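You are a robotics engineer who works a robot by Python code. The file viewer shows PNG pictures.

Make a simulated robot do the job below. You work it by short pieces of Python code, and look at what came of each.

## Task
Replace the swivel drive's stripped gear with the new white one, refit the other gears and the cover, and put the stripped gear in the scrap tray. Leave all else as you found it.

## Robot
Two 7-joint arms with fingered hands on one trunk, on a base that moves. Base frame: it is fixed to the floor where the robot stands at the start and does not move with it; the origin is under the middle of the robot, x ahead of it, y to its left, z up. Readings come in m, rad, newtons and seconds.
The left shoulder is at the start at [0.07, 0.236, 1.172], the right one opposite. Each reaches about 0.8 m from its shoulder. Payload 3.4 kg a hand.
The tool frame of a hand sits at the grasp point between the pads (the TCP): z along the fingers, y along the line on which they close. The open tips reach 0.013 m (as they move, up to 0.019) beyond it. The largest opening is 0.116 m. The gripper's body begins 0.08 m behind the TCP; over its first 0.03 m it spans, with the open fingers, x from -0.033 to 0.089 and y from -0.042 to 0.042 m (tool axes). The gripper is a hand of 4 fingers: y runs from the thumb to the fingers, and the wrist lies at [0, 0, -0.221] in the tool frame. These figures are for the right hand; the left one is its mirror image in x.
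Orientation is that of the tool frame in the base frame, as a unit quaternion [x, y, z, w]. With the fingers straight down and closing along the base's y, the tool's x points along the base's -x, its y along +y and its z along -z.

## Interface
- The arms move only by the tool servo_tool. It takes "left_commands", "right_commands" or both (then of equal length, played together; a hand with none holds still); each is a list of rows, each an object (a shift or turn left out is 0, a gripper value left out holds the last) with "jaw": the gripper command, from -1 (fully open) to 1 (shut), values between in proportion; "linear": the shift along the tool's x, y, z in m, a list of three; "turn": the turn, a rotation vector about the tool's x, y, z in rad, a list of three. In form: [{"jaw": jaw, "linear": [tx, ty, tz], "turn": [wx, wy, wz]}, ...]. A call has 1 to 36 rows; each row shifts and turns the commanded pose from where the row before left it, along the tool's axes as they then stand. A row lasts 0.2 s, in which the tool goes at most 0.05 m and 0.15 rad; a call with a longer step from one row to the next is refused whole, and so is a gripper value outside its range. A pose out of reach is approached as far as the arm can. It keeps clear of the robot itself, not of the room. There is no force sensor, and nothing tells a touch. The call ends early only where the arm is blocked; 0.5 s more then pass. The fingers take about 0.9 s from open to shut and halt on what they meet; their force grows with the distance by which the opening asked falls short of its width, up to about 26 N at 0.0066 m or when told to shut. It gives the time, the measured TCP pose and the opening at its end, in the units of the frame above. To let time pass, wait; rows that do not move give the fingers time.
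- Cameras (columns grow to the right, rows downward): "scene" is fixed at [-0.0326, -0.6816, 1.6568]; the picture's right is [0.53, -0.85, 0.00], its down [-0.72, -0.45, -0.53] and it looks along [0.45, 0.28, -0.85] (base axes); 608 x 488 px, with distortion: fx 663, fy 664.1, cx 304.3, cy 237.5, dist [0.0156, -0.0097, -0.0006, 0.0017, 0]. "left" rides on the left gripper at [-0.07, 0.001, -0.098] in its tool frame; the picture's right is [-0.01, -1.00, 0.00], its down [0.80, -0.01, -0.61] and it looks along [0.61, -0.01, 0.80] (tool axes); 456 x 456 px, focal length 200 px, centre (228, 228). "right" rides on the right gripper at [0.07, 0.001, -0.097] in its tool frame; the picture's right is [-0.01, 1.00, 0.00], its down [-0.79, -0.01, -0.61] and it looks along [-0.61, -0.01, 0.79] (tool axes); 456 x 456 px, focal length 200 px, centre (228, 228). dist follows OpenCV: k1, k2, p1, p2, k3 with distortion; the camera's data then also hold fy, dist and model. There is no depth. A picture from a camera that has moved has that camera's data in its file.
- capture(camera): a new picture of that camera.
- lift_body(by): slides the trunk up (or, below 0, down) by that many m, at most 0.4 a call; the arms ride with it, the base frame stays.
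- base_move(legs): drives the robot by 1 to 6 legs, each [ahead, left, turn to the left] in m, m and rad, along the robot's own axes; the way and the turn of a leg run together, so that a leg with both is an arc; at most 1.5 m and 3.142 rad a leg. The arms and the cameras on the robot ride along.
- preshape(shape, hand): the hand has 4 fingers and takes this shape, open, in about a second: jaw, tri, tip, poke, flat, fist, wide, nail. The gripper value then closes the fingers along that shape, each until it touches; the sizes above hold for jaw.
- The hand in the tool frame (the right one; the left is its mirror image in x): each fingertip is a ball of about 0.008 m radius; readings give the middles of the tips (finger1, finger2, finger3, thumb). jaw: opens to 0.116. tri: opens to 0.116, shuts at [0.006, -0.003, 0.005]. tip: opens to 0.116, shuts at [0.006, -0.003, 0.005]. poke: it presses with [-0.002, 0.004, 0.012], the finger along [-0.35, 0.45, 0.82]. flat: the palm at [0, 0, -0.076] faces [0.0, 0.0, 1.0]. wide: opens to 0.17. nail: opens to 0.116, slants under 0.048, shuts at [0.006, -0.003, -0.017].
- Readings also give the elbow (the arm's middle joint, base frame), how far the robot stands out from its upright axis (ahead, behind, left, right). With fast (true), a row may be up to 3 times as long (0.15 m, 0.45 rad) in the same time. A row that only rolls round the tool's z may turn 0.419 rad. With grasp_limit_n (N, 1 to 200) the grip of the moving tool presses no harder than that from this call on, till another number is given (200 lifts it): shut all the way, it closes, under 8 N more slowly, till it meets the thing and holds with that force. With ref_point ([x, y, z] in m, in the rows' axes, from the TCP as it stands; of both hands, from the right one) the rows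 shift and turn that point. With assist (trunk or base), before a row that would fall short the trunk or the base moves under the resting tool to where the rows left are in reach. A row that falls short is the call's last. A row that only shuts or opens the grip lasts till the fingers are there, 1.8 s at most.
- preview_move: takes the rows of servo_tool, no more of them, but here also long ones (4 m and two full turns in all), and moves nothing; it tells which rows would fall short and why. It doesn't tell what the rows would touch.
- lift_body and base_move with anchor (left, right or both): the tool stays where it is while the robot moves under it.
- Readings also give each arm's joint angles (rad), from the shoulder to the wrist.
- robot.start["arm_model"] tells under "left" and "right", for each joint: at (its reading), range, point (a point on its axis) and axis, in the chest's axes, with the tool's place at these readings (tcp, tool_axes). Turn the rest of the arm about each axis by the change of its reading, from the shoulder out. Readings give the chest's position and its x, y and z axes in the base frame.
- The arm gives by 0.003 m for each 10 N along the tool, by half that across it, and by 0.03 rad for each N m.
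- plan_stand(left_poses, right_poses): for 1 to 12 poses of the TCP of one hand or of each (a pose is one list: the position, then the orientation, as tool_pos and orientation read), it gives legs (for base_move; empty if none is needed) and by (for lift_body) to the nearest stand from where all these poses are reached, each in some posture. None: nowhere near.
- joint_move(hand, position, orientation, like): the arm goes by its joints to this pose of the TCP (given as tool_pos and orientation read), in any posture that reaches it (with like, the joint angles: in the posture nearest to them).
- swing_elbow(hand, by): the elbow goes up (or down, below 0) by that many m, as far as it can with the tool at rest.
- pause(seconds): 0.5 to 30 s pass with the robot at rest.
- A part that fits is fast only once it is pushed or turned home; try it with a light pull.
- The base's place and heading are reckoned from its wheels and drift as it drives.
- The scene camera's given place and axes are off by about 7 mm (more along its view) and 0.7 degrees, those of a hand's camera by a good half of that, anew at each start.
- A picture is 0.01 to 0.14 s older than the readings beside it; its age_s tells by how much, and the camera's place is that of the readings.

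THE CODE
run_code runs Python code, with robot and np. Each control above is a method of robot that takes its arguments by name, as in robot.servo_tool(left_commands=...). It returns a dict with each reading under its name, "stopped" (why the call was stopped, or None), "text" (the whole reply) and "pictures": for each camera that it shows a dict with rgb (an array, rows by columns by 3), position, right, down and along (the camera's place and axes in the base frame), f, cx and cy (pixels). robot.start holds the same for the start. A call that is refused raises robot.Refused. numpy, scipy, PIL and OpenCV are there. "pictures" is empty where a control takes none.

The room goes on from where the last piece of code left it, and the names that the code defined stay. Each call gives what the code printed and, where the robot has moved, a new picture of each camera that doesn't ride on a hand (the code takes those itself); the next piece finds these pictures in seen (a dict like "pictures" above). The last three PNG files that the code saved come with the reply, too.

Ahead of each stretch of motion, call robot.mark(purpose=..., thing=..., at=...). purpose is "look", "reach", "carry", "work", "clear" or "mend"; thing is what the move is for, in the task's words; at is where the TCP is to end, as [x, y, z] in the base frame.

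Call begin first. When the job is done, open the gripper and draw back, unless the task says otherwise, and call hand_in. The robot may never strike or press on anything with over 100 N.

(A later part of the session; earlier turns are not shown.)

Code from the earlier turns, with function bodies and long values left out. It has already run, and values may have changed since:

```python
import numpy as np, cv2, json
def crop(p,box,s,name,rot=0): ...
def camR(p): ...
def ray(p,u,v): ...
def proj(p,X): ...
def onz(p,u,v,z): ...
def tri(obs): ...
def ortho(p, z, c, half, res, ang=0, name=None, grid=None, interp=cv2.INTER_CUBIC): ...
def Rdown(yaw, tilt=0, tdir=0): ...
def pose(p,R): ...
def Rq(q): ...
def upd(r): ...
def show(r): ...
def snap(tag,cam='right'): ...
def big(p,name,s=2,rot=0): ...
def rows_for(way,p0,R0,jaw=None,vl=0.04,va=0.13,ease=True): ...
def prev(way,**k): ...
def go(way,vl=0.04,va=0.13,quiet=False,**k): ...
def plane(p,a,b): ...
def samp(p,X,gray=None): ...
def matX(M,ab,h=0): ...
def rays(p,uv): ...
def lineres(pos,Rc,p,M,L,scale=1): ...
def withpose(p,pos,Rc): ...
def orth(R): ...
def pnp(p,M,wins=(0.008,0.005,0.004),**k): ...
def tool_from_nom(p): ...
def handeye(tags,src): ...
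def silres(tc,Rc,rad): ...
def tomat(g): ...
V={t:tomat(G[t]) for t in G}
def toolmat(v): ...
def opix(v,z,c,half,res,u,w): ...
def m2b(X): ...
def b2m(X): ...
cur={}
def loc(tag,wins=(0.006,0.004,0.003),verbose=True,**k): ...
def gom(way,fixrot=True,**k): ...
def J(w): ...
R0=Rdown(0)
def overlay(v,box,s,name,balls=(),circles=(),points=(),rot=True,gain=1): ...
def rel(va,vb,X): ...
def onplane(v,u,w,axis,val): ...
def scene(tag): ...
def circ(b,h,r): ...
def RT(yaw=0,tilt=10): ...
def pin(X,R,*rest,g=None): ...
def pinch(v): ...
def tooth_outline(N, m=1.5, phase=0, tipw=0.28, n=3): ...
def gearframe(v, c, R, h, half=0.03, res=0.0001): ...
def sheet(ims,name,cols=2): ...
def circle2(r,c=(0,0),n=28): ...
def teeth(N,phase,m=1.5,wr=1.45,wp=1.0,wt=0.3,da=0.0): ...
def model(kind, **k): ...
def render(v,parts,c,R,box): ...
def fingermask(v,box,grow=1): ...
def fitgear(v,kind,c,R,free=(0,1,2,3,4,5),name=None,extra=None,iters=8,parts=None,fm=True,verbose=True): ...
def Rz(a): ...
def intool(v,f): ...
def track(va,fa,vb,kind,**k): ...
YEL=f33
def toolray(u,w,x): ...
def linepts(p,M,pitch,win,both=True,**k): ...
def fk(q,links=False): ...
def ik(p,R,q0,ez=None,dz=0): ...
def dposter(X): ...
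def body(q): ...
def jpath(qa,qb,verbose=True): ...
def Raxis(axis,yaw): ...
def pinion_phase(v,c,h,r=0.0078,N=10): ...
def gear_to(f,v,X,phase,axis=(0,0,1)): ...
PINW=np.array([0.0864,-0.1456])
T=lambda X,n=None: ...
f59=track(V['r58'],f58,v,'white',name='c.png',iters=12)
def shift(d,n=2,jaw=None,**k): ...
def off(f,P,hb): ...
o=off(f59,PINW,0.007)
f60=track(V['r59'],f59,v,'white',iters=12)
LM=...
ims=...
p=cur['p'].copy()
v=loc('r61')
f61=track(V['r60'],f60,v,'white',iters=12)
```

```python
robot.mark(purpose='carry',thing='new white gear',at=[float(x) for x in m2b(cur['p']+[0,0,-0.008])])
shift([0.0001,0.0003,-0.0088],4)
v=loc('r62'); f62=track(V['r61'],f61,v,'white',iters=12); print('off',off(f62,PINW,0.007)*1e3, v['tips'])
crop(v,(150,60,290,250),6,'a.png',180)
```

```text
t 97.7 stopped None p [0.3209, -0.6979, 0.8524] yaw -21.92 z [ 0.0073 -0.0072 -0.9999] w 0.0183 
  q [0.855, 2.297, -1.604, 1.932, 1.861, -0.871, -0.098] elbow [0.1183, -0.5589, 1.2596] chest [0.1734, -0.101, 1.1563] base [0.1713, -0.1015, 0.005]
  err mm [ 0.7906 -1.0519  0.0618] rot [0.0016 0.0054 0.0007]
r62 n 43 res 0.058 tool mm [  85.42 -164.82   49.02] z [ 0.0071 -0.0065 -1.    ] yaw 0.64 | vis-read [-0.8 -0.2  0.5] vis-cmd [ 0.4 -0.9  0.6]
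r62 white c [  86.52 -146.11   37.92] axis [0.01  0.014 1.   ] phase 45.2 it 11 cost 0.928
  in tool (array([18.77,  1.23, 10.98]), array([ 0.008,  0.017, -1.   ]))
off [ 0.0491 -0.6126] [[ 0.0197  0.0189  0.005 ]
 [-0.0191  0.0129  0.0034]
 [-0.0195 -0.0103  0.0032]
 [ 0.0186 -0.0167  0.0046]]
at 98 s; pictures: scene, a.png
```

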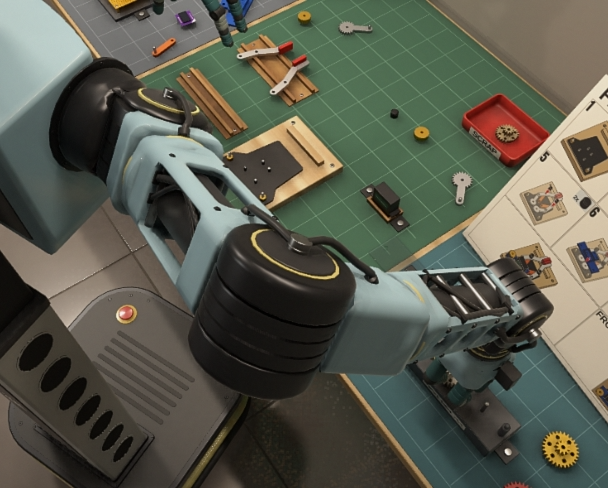

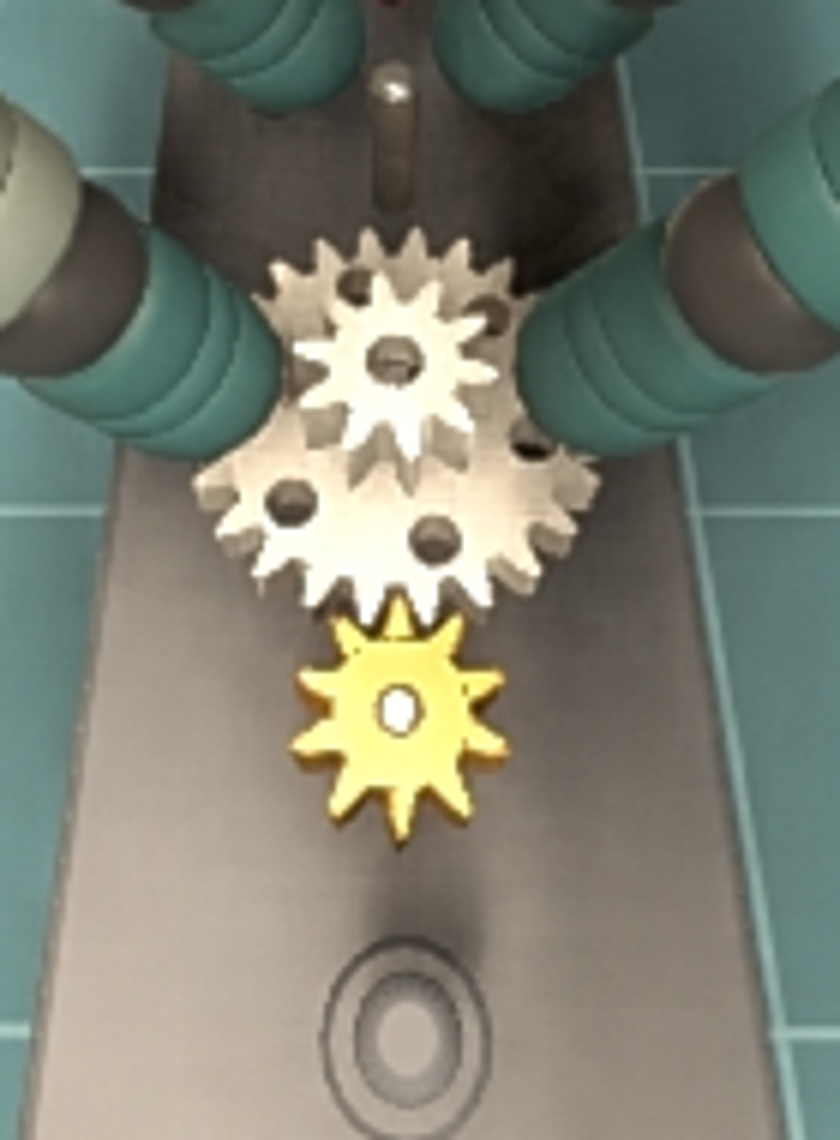

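```python
p=cur['p'].copy()+[0,0.0003,-0.0016]
gom([(p,None,None,2)])
robot.mark(purpose='clear',thing='new white gear',at=[float(x) for x in m2b(p+[0,0,0.04])])
gom([(p+[0,0,0.001],None,J(0.046),1),(p+[0,0,0.001],None,None,1),(p+[0,0,0.018],None,None,2)])
v=loc('r63'); f63=fitgear(v,'white',[0.0864,-0.1458,0.037],f62[1],iters=12,name='c.png'); print(v['tips'])
crop(v,(150,60,290,250),6,'a.png',180)
```

```text
t 98.1 stopped None p [0.3203, -0.6969, 0.8515] yaw -21.92 z [ 0.0073 -0.0072 -0.9999] w 0.0183 
  q [0.855, 2.297, -1.604, 1.934, 1.859, -0.869, -0.093] elbow [0.1183, -0.5589, 1.2596] chest [0.1732, -0.1012, 1.1563] base [0.1713, -0.1015, 0.005]
  err mm [ 0.0753 -0.3289  0.7618] rot [0.0016 0.0054 0.0007]
t 99.4 stopped None p [0.3193, -0.6981, 0.8673] yaw -21.76 z [ 0.0073 -0.0072 -0.9999] w 0.0438 
  q [0.857, 2.334, -1.569, 1.948, 1.88, -0.911, -0.11] elbow [0.1093, -0.5526, 1.2663] chest [0.1734, -0.1009, 1.1563] base [0.1714, -0.1015, 0.005]
  err mm [-0.9247 -1.5289 -1.4382] rot [0.0016 0.0054 0.0035]
r63 n 55 res 0.085 tool mm [  84.66 -164.61   64.33] z [ 0.0065 -0.0081 -0.9999] yaw 0.68 | vis-read [-0.1  0.8  0.9] vis-cmd [-0.4 -1.  -0.5]
r63 white c [  86.29 -145.76   36.93] axis [-0.001  0.002  1.   ] phase 46.0 it 11 cost 0.751
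[[ 0.019   0.0304  0.0048]
 [-0.0188  0.0307  0.0052]
 [-0.0192 -0.0312  0.0046]
 [ 0.0181 -0.0301  0.0048]]
at 99 s; pictures: scene, c.png, a.png
```

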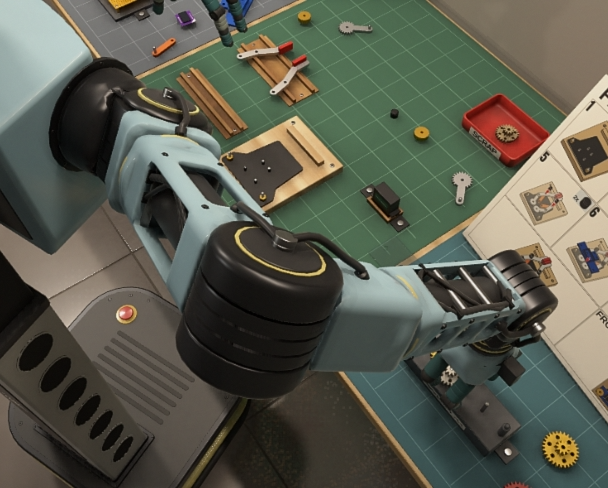

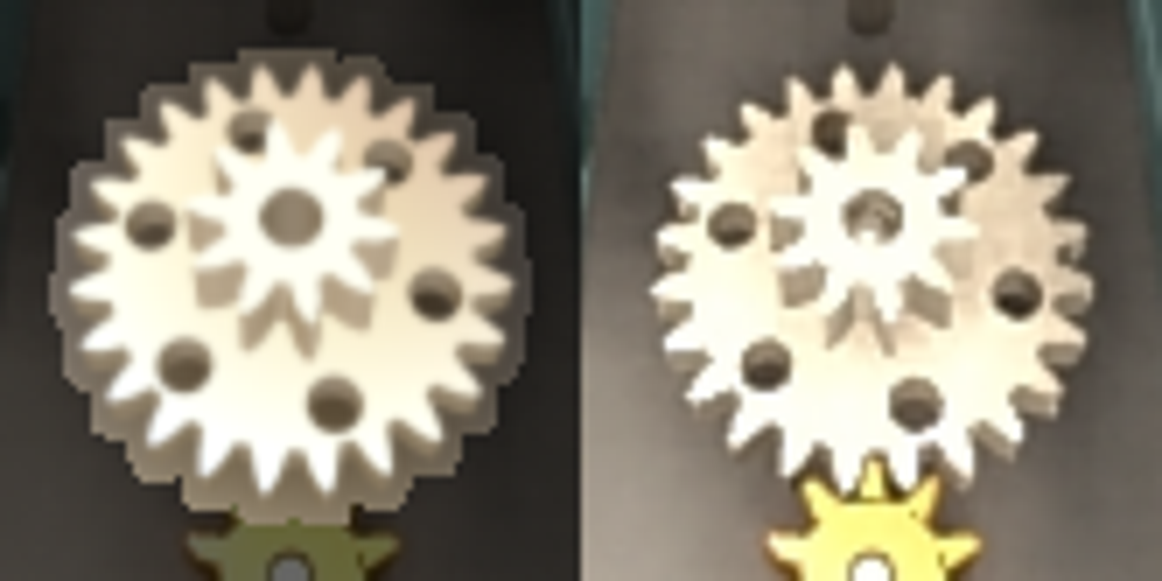

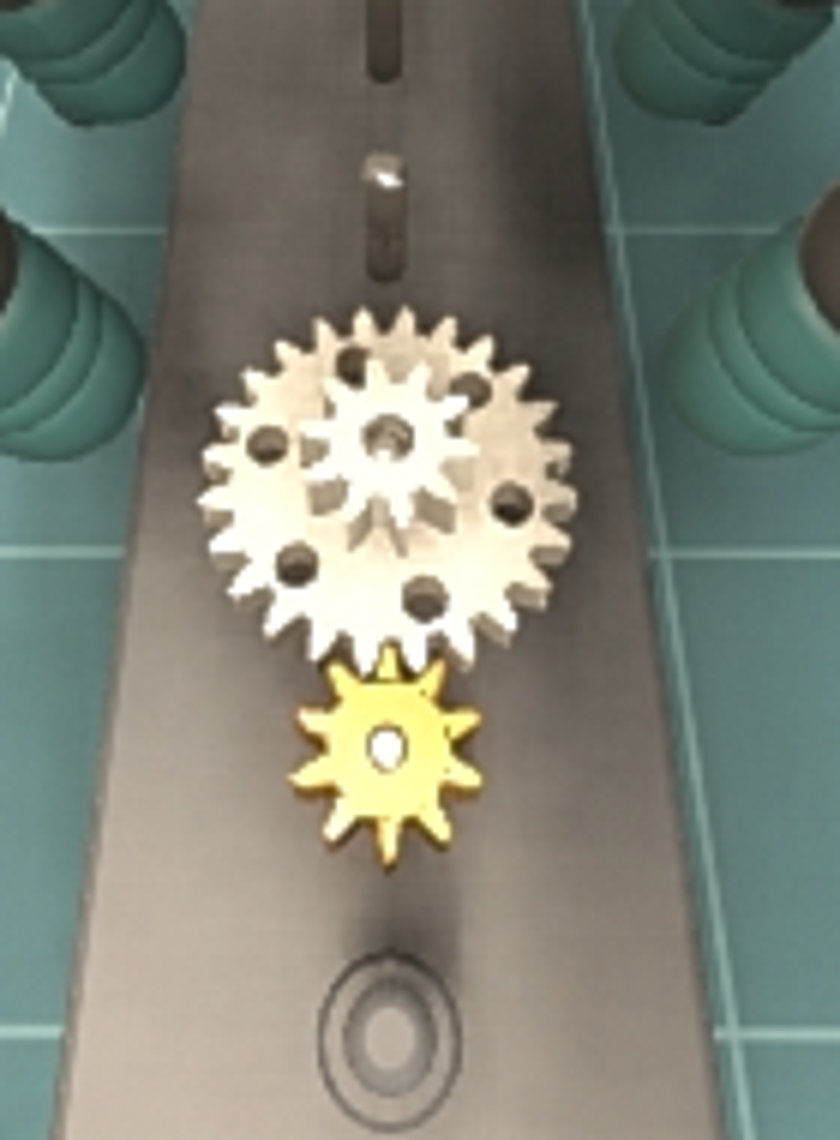

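```python
WH=f63
robot.mark(purpose='reach',thing='yellow gear',at=[float(x) for x in m2b([0.1395,-0.2977,0.0145])])
RY=RT(2.5,0)
r=gom([([0.088,-0.172,0.085],R0),([0.135,-0.275,0.082],RY),([0.1395,-0.2977,0.05],RY),([0.1395,-0.2977,0.032],RY)]); print([l for l in r['text'].split('\n') if 'reach' in l])
v=loc('r64'); f64=fitgear(v,'yellow',YEL[0],YEL[1],iters=10,name='c.png'); print(intool(v,f64)); big(v,'a.png',2,180)
```

```text
t 101.3 stopped None p [0.3185, -0.8428, 0.8344] yaw -20.21 z [ 0.0105  0.0024 -0.9999] w 0.0443 
  q [0.988, 1.923, -1.712, 1.112, 2.121, -1.066, -0.623] elbow [0.1797, -0.602, 1.1915] chest [0.1719, -0.1018, 1.1562] base [0.1713, -0.1015, 0.005]
  err mm [-1.2156 -2.284  -2.0131] rot [ 0.0013 -0.0008 -0.0011]
[]
r64 n 36 res 0.097 tool mm [ 138.53 -299.03   31.31] z [ 0.0056  0.0051 -1.    ] yaw 2.34 | vis-read [-1.1  0.3  0.8] vis-cmd [-1.4 -2.3 -1.2]
r64 yellow c [ 139.47 -297.35   14.03] axis [-0.     0.008  1.   ] phase -1.0 it 9 cost 0.660
(array([ 1.55,  0.92, 17.29]), array([ 0.013,  0.006, -1.   ]))
at 101 s; pictures: scene, c.png, a.png
```

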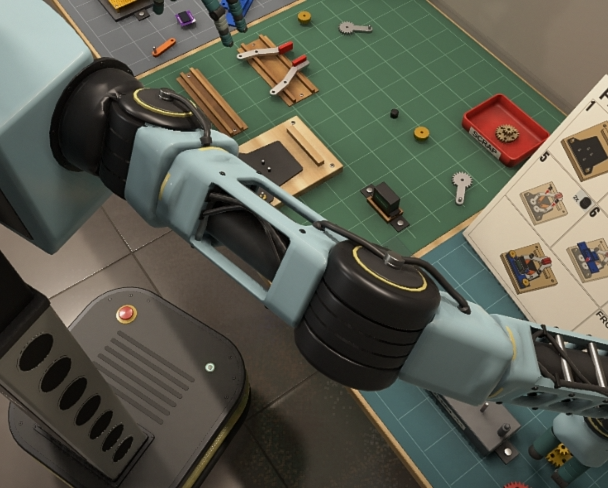

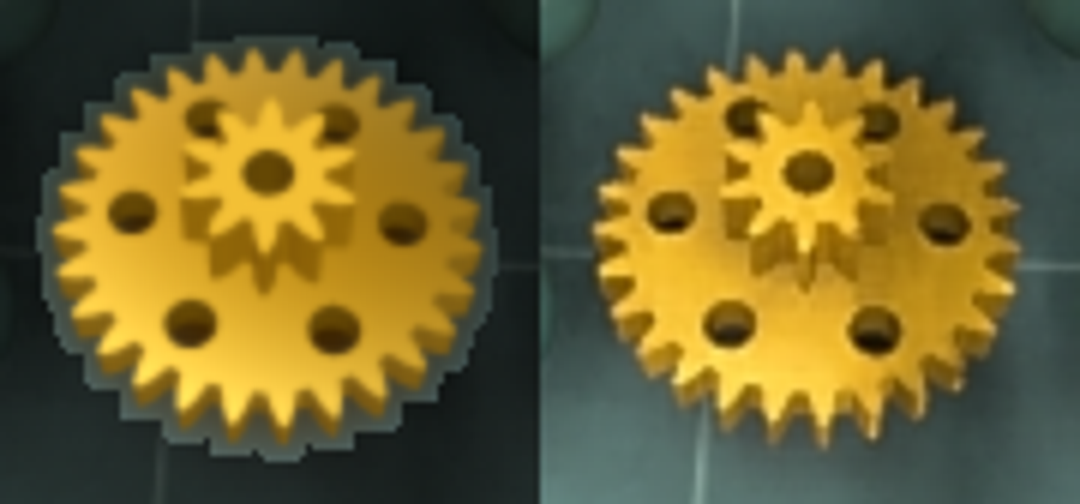

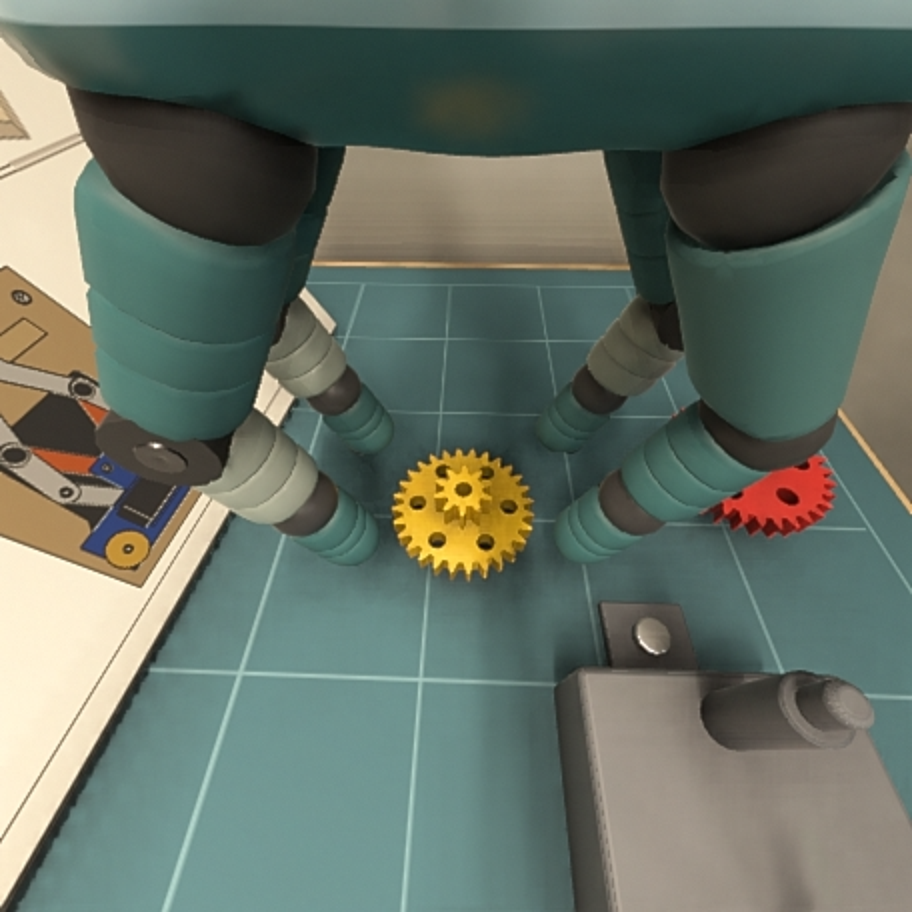

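```python
gom([([0.1395,-0.2976,0.0146],RY,None,3)])
v=loc('r65'); f65=fitgear(v,'yellow',f64[0],f64[1],iters=10); print(intool(v,f65),v['tips'])
```

```text
t 102.3 stopped None p [0.3208, -0.8408, 0.8187] yaw -20.11 z [ 0.  0. -1.] w 0.0443 
  q [0.986, 1.892, -1.754, 1.103, 2.133, -1.025, -0.618] elbow [0.1863, -0.6025, 1.186] chest [0.1719, -0.1018, 1.1562] base [0.1713, -0.1015, 0.005]
  err mm [-0.3643 -1.2296 -1.0075] rot [ 0.0014  0.0026 -0.0022]
r65 n 32 res 0.076 tool mm [ 139.71 -296.94   14.71] z [-0.0005 -0.0022 -1.    ] yaw 2.37 | vis-read [-1.3 -0.4 -0.1] vis-cmd [-1.2 -1.6 -1.1]
r65 yellow c [ 139.45 -297.35   14.01] axis [0.003 0.005 1.   ] phase -1.1 it 5 cost 0.674
(array([-0.39, -0.28,  0.7 ]), array([ 0.002,  0.003, -1.   ])) [[ 0.019   0.0304  0.0048]
 [-0.0188  0.0307  0.0052]
 [-0.0192 -0.0312  0.0046]
 [ 0.0181 -0.0301  0.0048]]
at 102 s; pictures: scene
```

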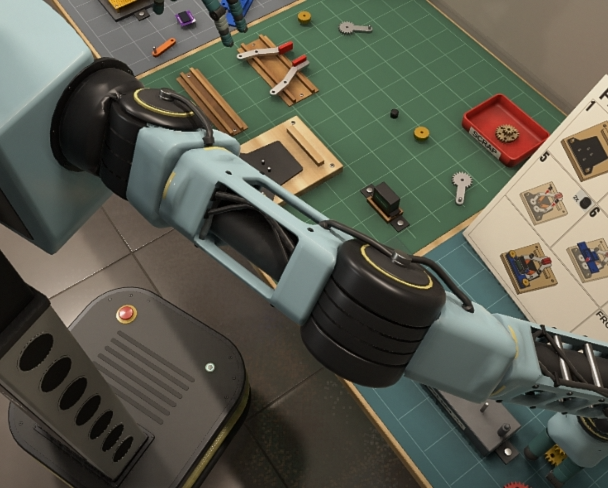

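```python
gom([(cur['p'],None,J(0.020),1)],grasp_limit_n=8)
v=loc('r66'); f66=fitgear(v,'yellow',f65[0],f65[1],iters=10); print(intool(v,f66),v['tips'])
robot.mark(purpose='carry',thing='yellow gear',at=[float(x) for x in m2b([0.0864,-0.1745,0.047])])
shift([0,0,0.016],3)
v=loc('r67'); f67=track(V['r66'],f66,v,'yellow',iters=10,name='c.png'); print(v['tips'])
```

```text
t 103.5 stopped None p [0.3207, -0.8407, 0.8186] yaw -20.20 z [ 0.  0. -1.] w 0.027 
  q [0.986, 1.892, -1.754, 1.103, 2.133, -1.025, -0.618] elbow [0.1863, -0.6025, 1.186] chest [0.1719, -0.1017, 1.1562] base [0.1713, -0.1015, 0.005]
  err mm [-0.4643 -1.1296 -1.1075] rot [ 0.0014  0.0026 -0.0039]
r66 n 28 res 0.063 tool mm [ 139.46 -296.72   14.55] z [-0.0022 -0.003  -1.    ] yaw 2.35 | vis-read [-1.4 -0.2 -0.1] vis-cmd [-1.4 -1.4 -1.3]
r66 yellow c [ 139.75 -296.6    14.85] axis [ 0.004 -0.002  1.   ] phase -1.3 it 9 cost 0.762
(array([ 0.11,  0.29, -0.3 ]), array([-0.005,  0.002, -1.   ])) [[ 0.0186  0.0204  0.004 ]
 [-0.0193  0.0211  0.004 ]
 [-0.0196 -0.021   0.0039]
 [ 0.0189 -0.0204  0.0042]]
t 104.6 stopped None p [0.3204, -0.8406, 0.8351] yaw -20.20 z [ 0.  0. -1.] w 0.0273 
  q [0.977, 1.925, -1.7, 1.129, 2.101, -1.063, -0.6] elbow [0.1829, -0.6045, 1.1939] chest [0.1719, -0.1017, 1.1562] base [0.1713, -0.1015, 0.005]
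  err mm [-0.7643 -1.0296 -0.6075] rot [ 0.0014  0.0026 -0.0039]
r67 n 31 res 0.077 tool mm [ 140.17 -296.78   30.91] z [-0.0005 -0.0035 -1.    ] yaw 2.34 | vis-read [-0.4 -0.2 -0.3] vis-cmd [-0.7 -1.5 -0.9]
r67 yellow c [ 140.45 -296.69   31.13] axis [0.001 0.    1.   ] phase -1.3 it 9 cost 0.871
  in tool (array([ 0.08,  0.29, -0.22]), array([-0.003,  0.   , -1.   ]))
[[ 0.0186  0.0204  0.004 ]
 [-0.0193  0.0211  0.004 ]
 [-0.0196 -0.021   0.0039]
 [ 0.0189 -0.0204  0.0042]]
at 105 s; pictures: scene, c.png
```

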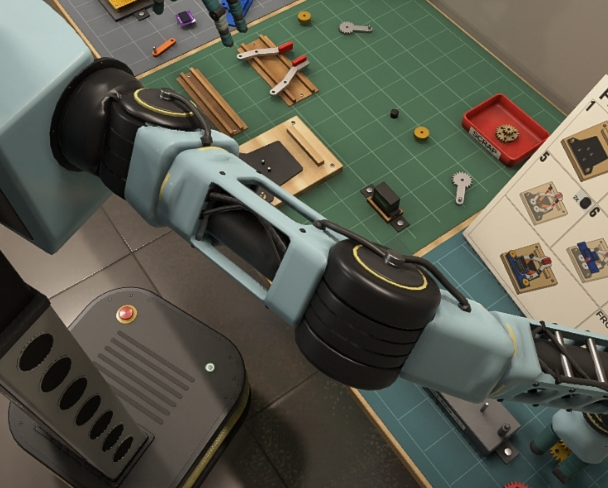

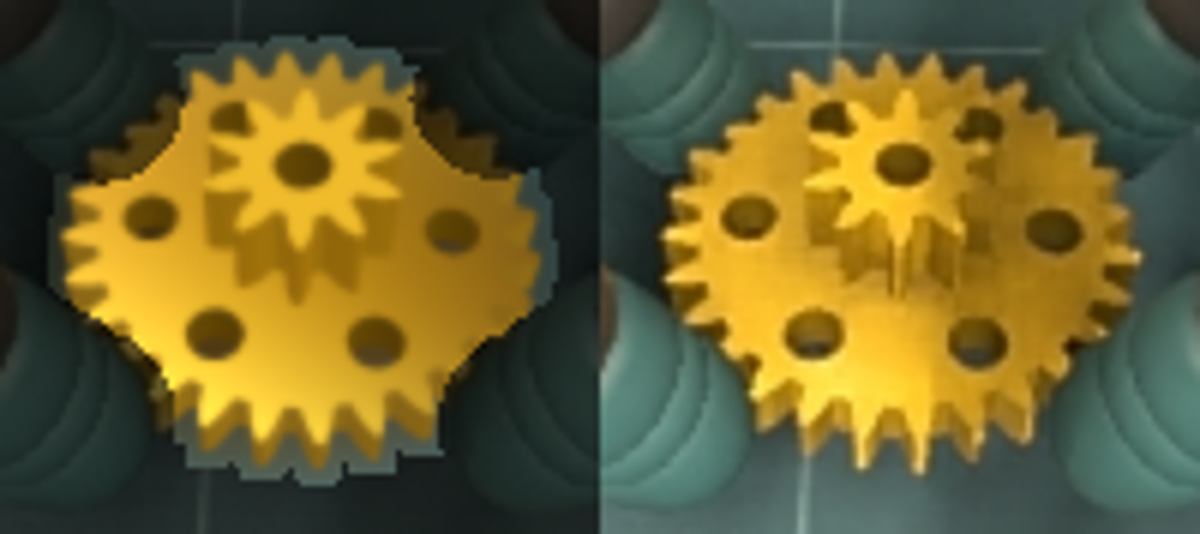

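```python
PINY=np.array([0.0864,-0.1745]); yph=-3.57
T=lambda X,n=None:(*gear_to(f67,V['r67'],X,yph),None,n)
r=gom([T([0.138,-0.29,0.078],2),T([0.112,-0.22,0.087],3),T([*PINY,0.083],3),T([*PINY,0.0705],3)]); print([l for l in r['text'].split('\n') if 'reach' in l])
v=loc('r68'); f68=track(V['r67'],f67,v,'yellow',iters=10,name='c.png'); print('off',off(f68,PINY,0.014)*1e3)
overlay(v,(160,55,280,275),5,'a.png',points=LM)
```

```text
t 107.2 stopped None p [0.3176, -0.7059, 0.8756] yaw -22.02 z [-0.0028  0.0005 -1.    ] w 0.0279 
  q [0.873, 2.33, -1.557, 1.906, 1.904, -0.956, -0.141] elbow [0.1095, -0.5503, 1.2669] chest [0.1712, -0.1015, 1.1567] base [0.1713, -0.1015, 0.005]
  err mm [-0.6187  0.0841  0.5258] rot [0.0021 0.0063 0.0045]
[]
r68 n 49 res 0.043 tool mm [  86.53 -173.52   71.71] z [-0.0039 -0.001  -1.    ] yaw 0.36 | vis-read [ 0.3 -0.2  0. ] vis-cmd [-0.3 -0.4  0.5]
r68 yellow c [  87.   -173.35   72.37] axis [ 0.007 -0.007  1.   ] phase -2.5 it 9 cost 0.722
  in tool (array([ 0.16,  0.46, -0.67]), array([-0.008,  0.003, -1.   ]))
off [0.4999 1.2505]
at 107 s; pictures: scene, c.png, a.png
```

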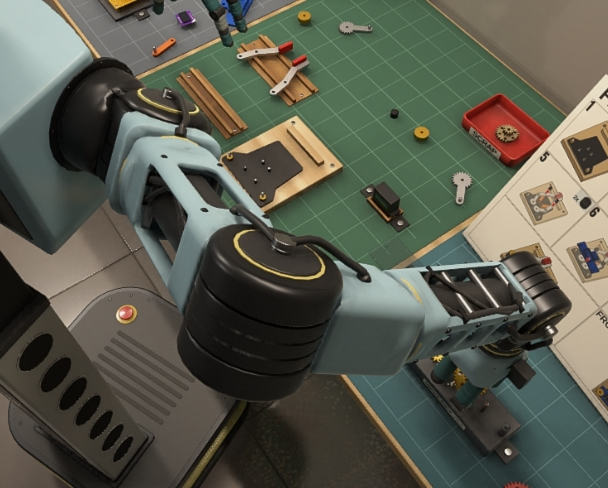

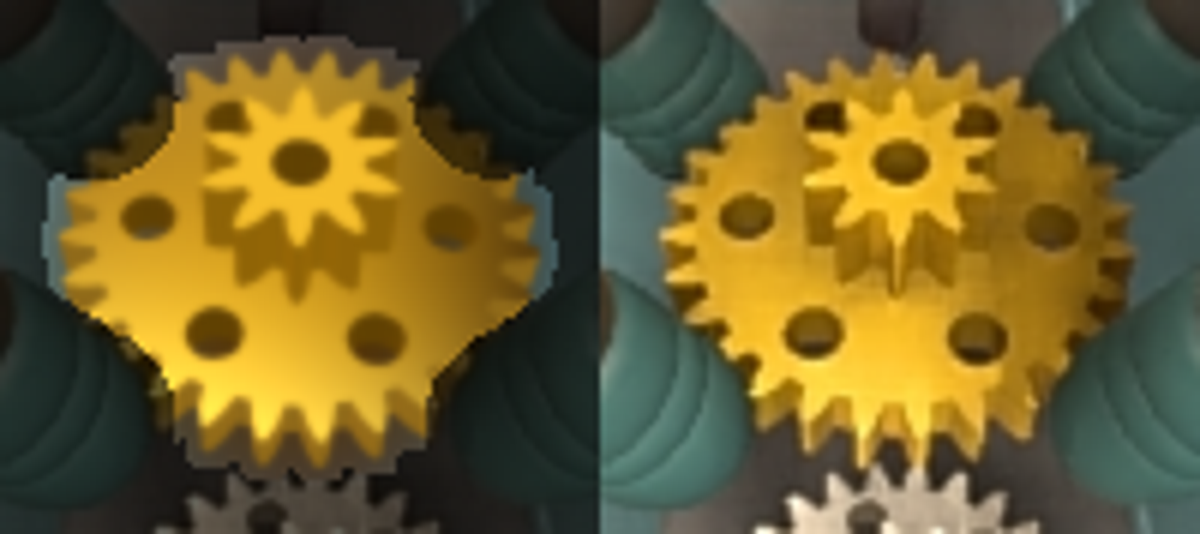

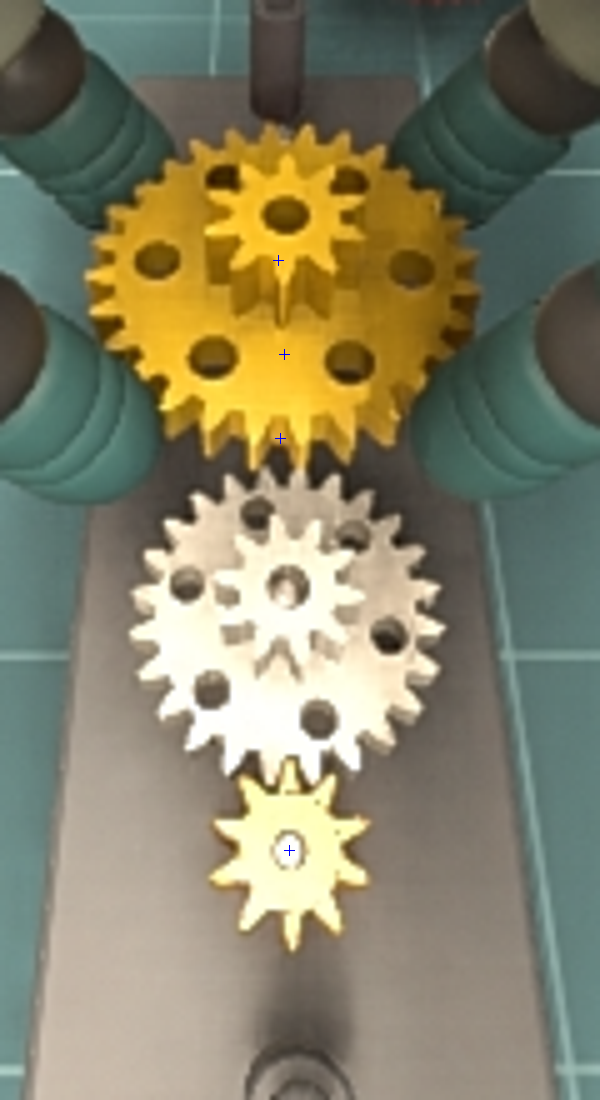

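```python
print(PINY,PINW)
P,R=gear_to(f68,V['r68'],(PINY[0],PINY[1],0.0675),-3.57)
robot.mark(purpose='carry',thing='yellow gear',at=m2b(P).tolist())
r=gom([(P,R,None,2)])
v=loc('r69'); f69=track(V['r68'],f68,v,'yellow',name='a.png'); print(off(f69,PINY,0.014)*1e3)
big(v,'b.png',2,180)
```

```text
[ 0.0864 -0.1745] [ 0.0864 -0.1456]
t 108.1 stopped None p [0.3185, -0.7067, 0.8699] yaw -23.25 z [ 0.0027 -0.0078 -1.    ] w 0.0279 
  q [0.867, 2.325, -1.571, 1.911, 1.892, -0.929, -0.113] elbow [0.1119, -0.5553, 1.2657] chest [0.1713, -0.1016, 1.1567] base [0.1713, -0.1015, 0.005]
  err mm [ 1.2683  0.1105 -0.2988] rot [0.0033 0.0041 0.0014]
Traceback (most recent call last):
  File "code96", line 5, in <module>
    v=loc('r69'); f69=track(V['r68'],f68,v,'yellow',name='a.png'); print(off(f69,PINY,0.014)*1e3)
  File "code17", line 7, in loc
    p=snap(tag)
  File "code6", line 15, in snap
    p['tp']=st['p'].copy(); p['tR']=st['R'].copy(); p['tag']=tag; P[tag]=p
                                                                  ~^^^^^
IndexError: only integers, slices (`:`), ellipsis (`...`), numpy.newaxis (`None`) and integer or boolean arrays are valid indices
at 108 s; pictures: scene
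```

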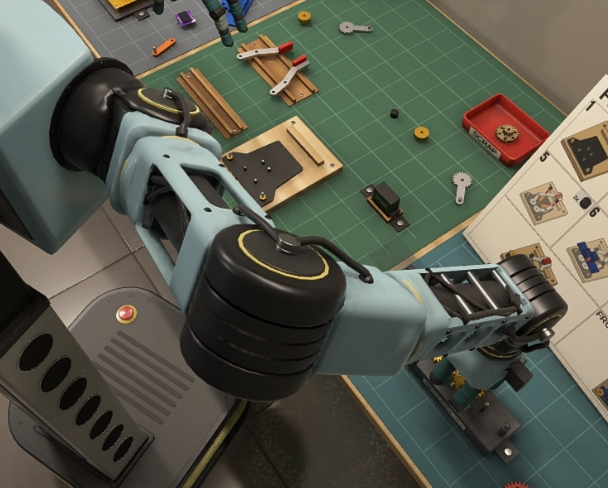

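```python
P={}
v=loc('r69'); f69=track(V['r68'],f68,v,'yellow',name='a.png'); print(off(f69,PINY,0.014)*1e3)
big(v,'b.png',2,180)
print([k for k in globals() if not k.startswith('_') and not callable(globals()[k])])
```

```text
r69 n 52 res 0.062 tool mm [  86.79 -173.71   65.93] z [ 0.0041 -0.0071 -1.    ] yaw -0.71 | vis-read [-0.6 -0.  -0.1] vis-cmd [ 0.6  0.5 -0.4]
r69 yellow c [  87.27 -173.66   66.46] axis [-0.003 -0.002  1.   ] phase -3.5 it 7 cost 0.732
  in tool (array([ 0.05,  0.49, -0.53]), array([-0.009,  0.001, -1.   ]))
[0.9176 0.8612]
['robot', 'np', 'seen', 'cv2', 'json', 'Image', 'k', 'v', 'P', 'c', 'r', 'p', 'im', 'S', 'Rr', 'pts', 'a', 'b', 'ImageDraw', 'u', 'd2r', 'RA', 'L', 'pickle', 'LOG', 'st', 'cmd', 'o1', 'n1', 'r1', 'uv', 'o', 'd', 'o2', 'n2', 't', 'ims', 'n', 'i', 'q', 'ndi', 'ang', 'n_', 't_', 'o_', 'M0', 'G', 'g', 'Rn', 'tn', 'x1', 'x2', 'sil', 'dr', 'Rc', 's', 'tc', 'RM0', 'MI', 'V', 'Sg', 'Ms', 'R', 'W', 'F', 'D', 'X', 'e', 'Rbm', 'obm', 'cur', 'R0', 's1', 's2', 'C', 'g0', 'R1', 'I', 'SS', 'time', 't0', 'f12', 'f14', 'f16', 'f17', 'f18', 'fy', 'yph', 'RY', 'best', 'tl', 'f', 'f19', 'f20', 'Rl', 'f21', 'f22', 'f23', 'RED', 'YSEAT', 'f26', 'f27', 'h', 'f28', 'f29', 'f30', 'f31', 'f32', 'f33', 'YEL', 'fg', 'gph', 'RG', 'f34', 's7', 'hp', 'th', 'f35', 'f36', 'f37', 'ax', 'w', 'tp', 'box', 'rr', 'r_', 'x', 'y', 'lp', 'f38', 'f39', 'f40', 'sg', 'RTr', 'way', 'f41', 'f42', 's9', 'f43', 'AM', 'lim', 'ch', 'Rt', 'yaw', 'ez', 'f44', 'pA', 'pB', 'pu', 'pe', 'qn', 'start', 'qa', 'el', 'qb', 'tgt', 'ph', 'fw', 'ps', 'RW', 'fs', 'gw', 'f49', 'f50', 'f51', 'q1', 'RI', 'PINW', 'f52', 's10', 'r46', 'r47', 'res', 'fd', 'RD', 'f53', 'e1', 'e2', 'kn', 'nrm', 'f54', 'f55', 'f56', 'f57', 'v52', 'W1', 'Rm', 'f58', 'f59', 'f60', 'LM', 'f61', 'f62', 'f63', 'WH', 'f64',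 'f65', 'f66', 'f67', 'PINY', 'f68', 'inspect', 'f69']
at 108 s; pictures: a.png, b.png
```

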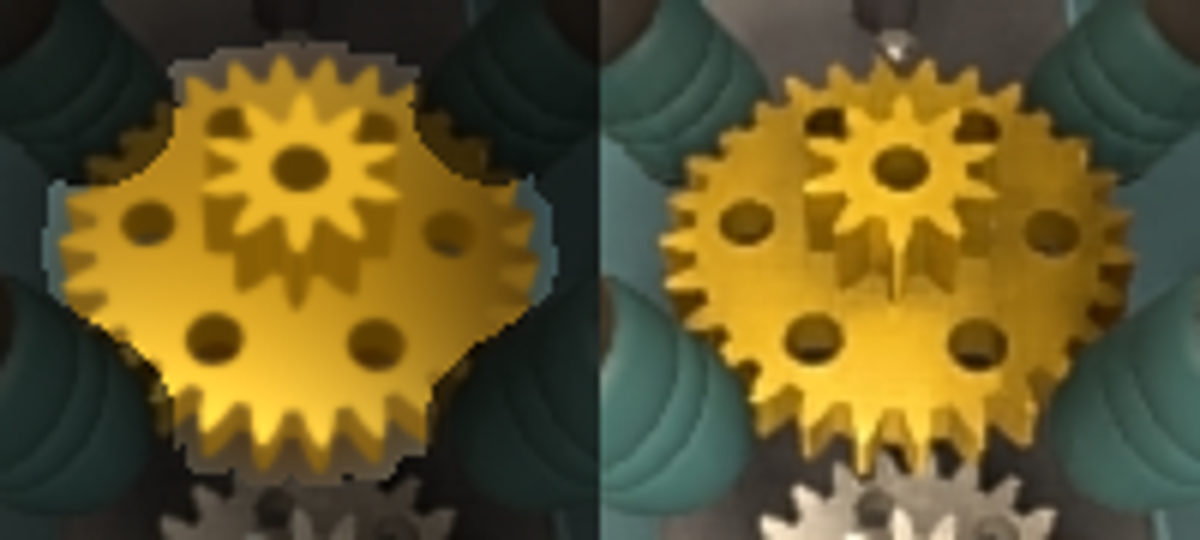

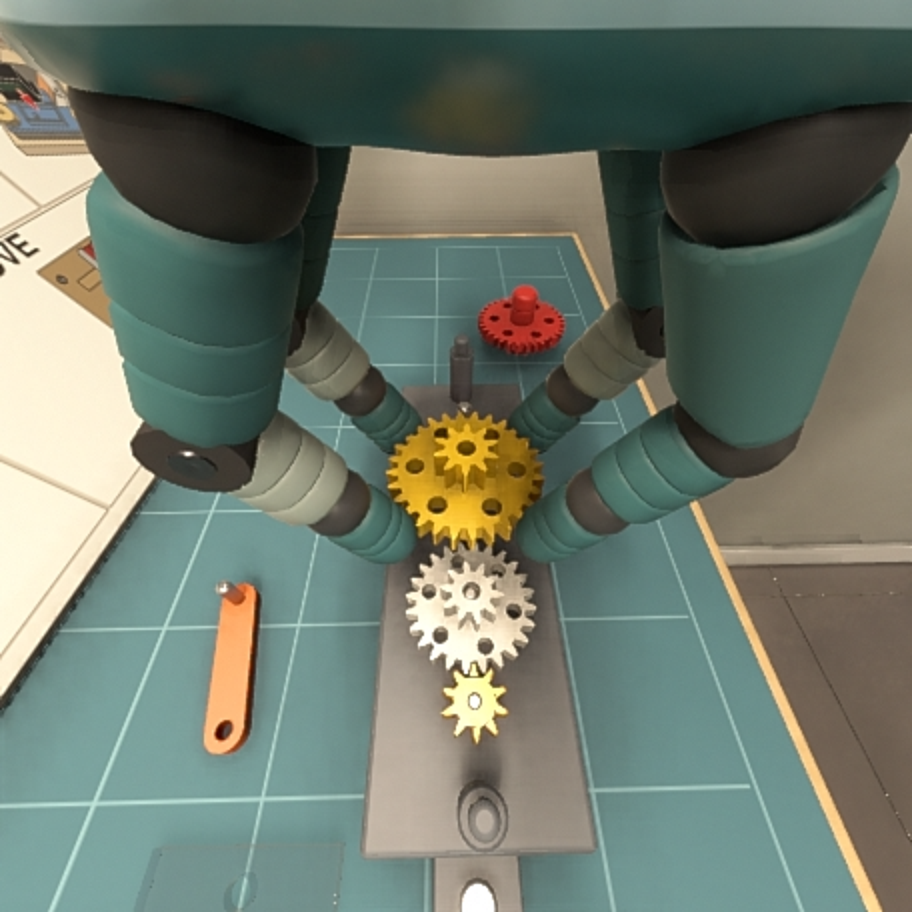

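```python
r=shift([-0.0009,-0.00085,0.0],1)
v=loc('r70'); f70=track(V['r69'],f69,v,'yellow'); print(off(f70,PINY,0.014)*1e3)
```

```text
t 108.6 stopped None p [0.3175, -0.7076, 0.8698] yaw -23.25 z [ 0.0027 -0.0078 -1.    ] w 0.0279 
  q [0.871, 2.323, -1.573, 1.904, 1.895, -0.932, -0.12] elbow [0.1119, -0.5553, 1.2657] chest [0.1712, -0.1016, 1.1567] base [0.1713, -0.1015, 0.005]
  err mm [ 1.4258 -0.3507 -0.3988] rot [0.0033 0.0041 0.0014]
r70 n 52 res 0.073 tool mm [  86.29 -175.35   65.93] z [ 0.0043 -0.0071 -1.    ] yaw -0.74 | vis-read [-0.5 -0.5  0. ] vis-cmd [ 1.  -0.2 -0.4]
r70 yellow c [  86.78 -175.24   66.52] axis [-0.005 -0.001  1.   ] phase -3.5 it 7 cost 0.713
  in tool (array([ 0.11,  0.49, -0.59]), array([-0.009, -0.   , -1.   ]))
[ 0.4475 -0.7209]
at 109 s; pictures: scene
```

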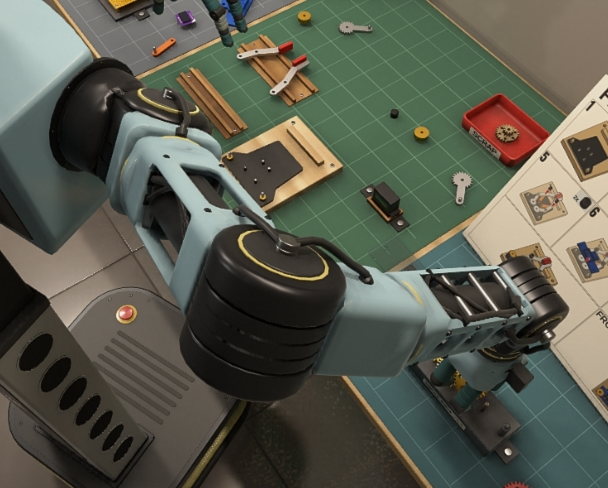

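```python
r=shift([-0.0002,0.0002,-0.004],2)
v=loc('r71'); f71=track(V['r70'],f70,v,'yellow',name='a.png'); print(off(f71,PINY,0.014)*1e3)
```

```text
t 109.3 stopped None p [0.3158, -0.7071, 0.8663] yaw -23.25 z [ 0.0027 -0.0078 -1.    ] w 0.0279 
  q [0.869, 2.32, -1.581, 1.904, 1.892, -0.922, -0.12] elbow [0.1128, -0.5523, 1.2638] chest [0.1714, -0.1013, 1.1567] base [0.1713, -0.1015, 0.005]
  err mm [-0.1664 -0.1122  0.1012] rot [0.0033 0.0041 0.0014]
r71 n 50 res 0.083 tool mm [  85.46 -175.13   63.34] z [ 0.0042 -0.007  -1.    ] yaw -0.72 | vis-read [ 0.5 -0.1  0.9] vis-cmd [ 0.3 -0.2  1. ]
r71 yellow c [  85.94 -175.25   64.01] axis [-0.014 -0.012  1.   ] phase -3.3 it 7 cost 0.718
  in tool (array([-0.12,  0.49, -0.66]), array([-0.019, -0.009, -1.   ]))
[-0.2727 -0.5864]
at 109 s; pictures: scene, a.png
```

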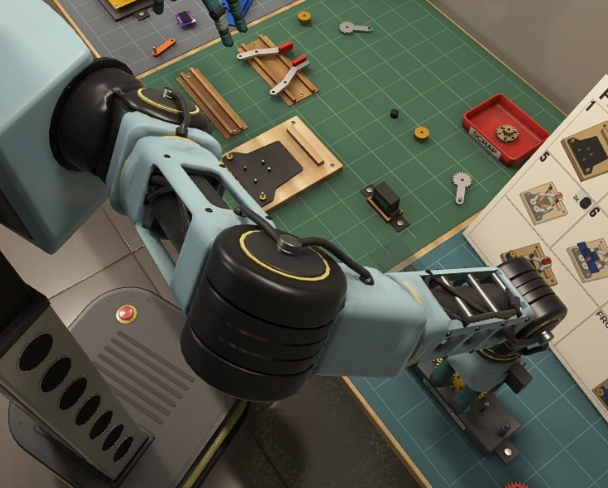

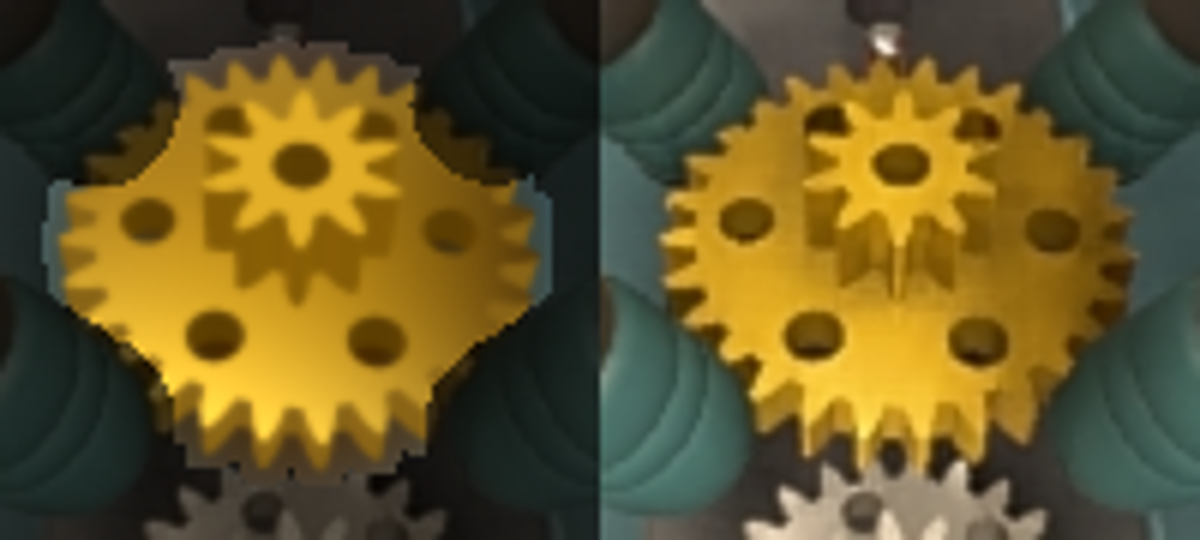

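```python
r=shift([0.0005,0.0006,-0.0105],3)
v=loc('r72'); f72=track(V['r71'],f71,v,'yellow',name='a.png'); print(off(f72,PINY,0.014)*1e3)
print('white pinion phase',pinion_phase(v,PINW,0.0453))
crop(v,(170,130,280,240),8,'b.png',180)
```

```text
t 110.2 stopped None p [0.3185, -0.7066, 0.8556] yaw -23.25 z [ 0.0027 -0.0078 -1.    ] w 0.0262 
  q [0.867, 2.293, -1.604, 1.895, 1.878, -0.894, -0.108] elbow [0.1154, -0.5581, 1.2577] chest [0.1713, -0.1017, 1.1567] base [0.1713, -0.1015, 0.005]
  err mm [ 1.8414  0.0261 -0.0988] rot [0.0033 0.0041 0.0014]
r72 n 51 res 0.070 tool mm [  86.29 -174.74   51.99] z [ 0.004  -0.0067 -1.    ] yaw -0.74 | vis-read [-1.  -1.2  0.3] vis-cmd [ 0.7 -0.4  0.2]
r72 yellow c [  86.38 -174.36   52.2 ] axis [-0.014  0.022  1.   ] phase -4.2 it 7 cost 0.892
  in tool (array([ 0.38,  0.09, -0.21]), array([ 0.015, -0.011, -1.   ]))
[ 0.1794 -0.1639]
white pinion phase -7.711483003534958
at 110 s; pictures: scene, a.png, b.png
```

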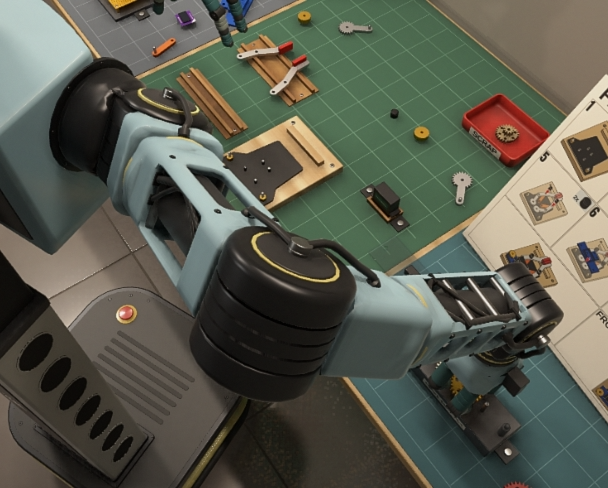

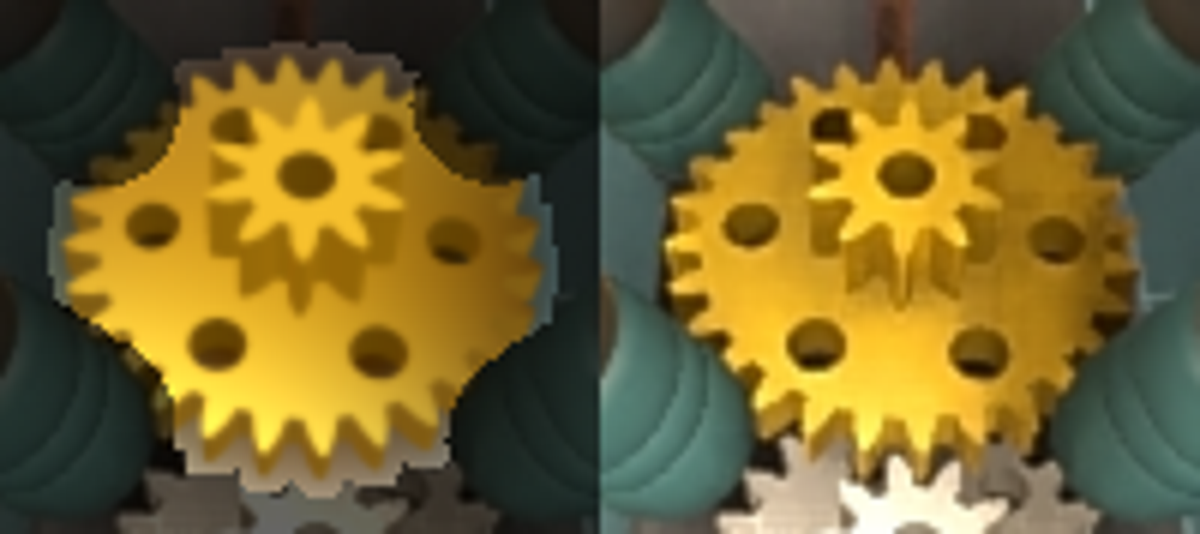

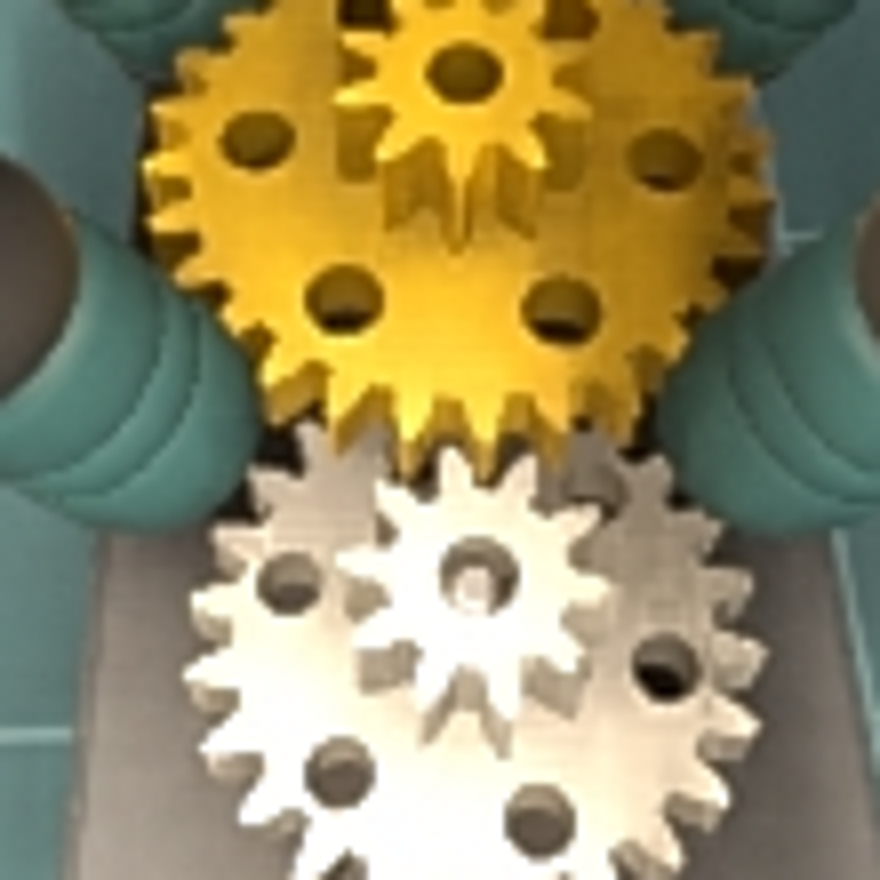

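```python
r=shift([0,0,-0.003],2)
v=loc('r73'); f73=track(V['r72'],f72,v,'yellow',name='a.png'); print(off(f73,PINY,0.014)*1e3)
crop(v,(170,130,280,240),8,'b.png',180)
```

```text
t 110.9 stopped None p [0.3176, -0.7074, 0.8531] yaw -23.25 z [ 0.0027 -0.0078 -1.    ] w 0.0262 
  q [0.866, 2.285, -1.609, 1.892, 1.876, -0.887, -0.106] elbow [0.1178, -0.5607, 1.2569] chest [0.171, -0.1016, 1.1567] base [0.1713, -0.1015, 0.005]
  err mm [ 0.9414 -0.7739  0.4012] rot [0.0033 0.0041 0.0014]
r73 n 50 res 0.059 tool mm [  86.35 -174.54   49.  ] z [ 0.0041 -0.007  -1.    ] yaw -0.73 | vis-read [-0.4  0.1 -0.2] vis-cmd [ 0.7 -0.2  0.2]
r73 yellow c [  86.47 -174.4    49.3 ] axis [-0.011  0.015  1.   ] phase -3.6 it 7 cost 0.865
  in tool (array([ 0.14,  0.12, -0.3 ]), array([ 0.008, -0.007, -1.   ]))
[ 0.2329 -0.1113]
at 111 s; pictures: scene, a.png, b.png
```

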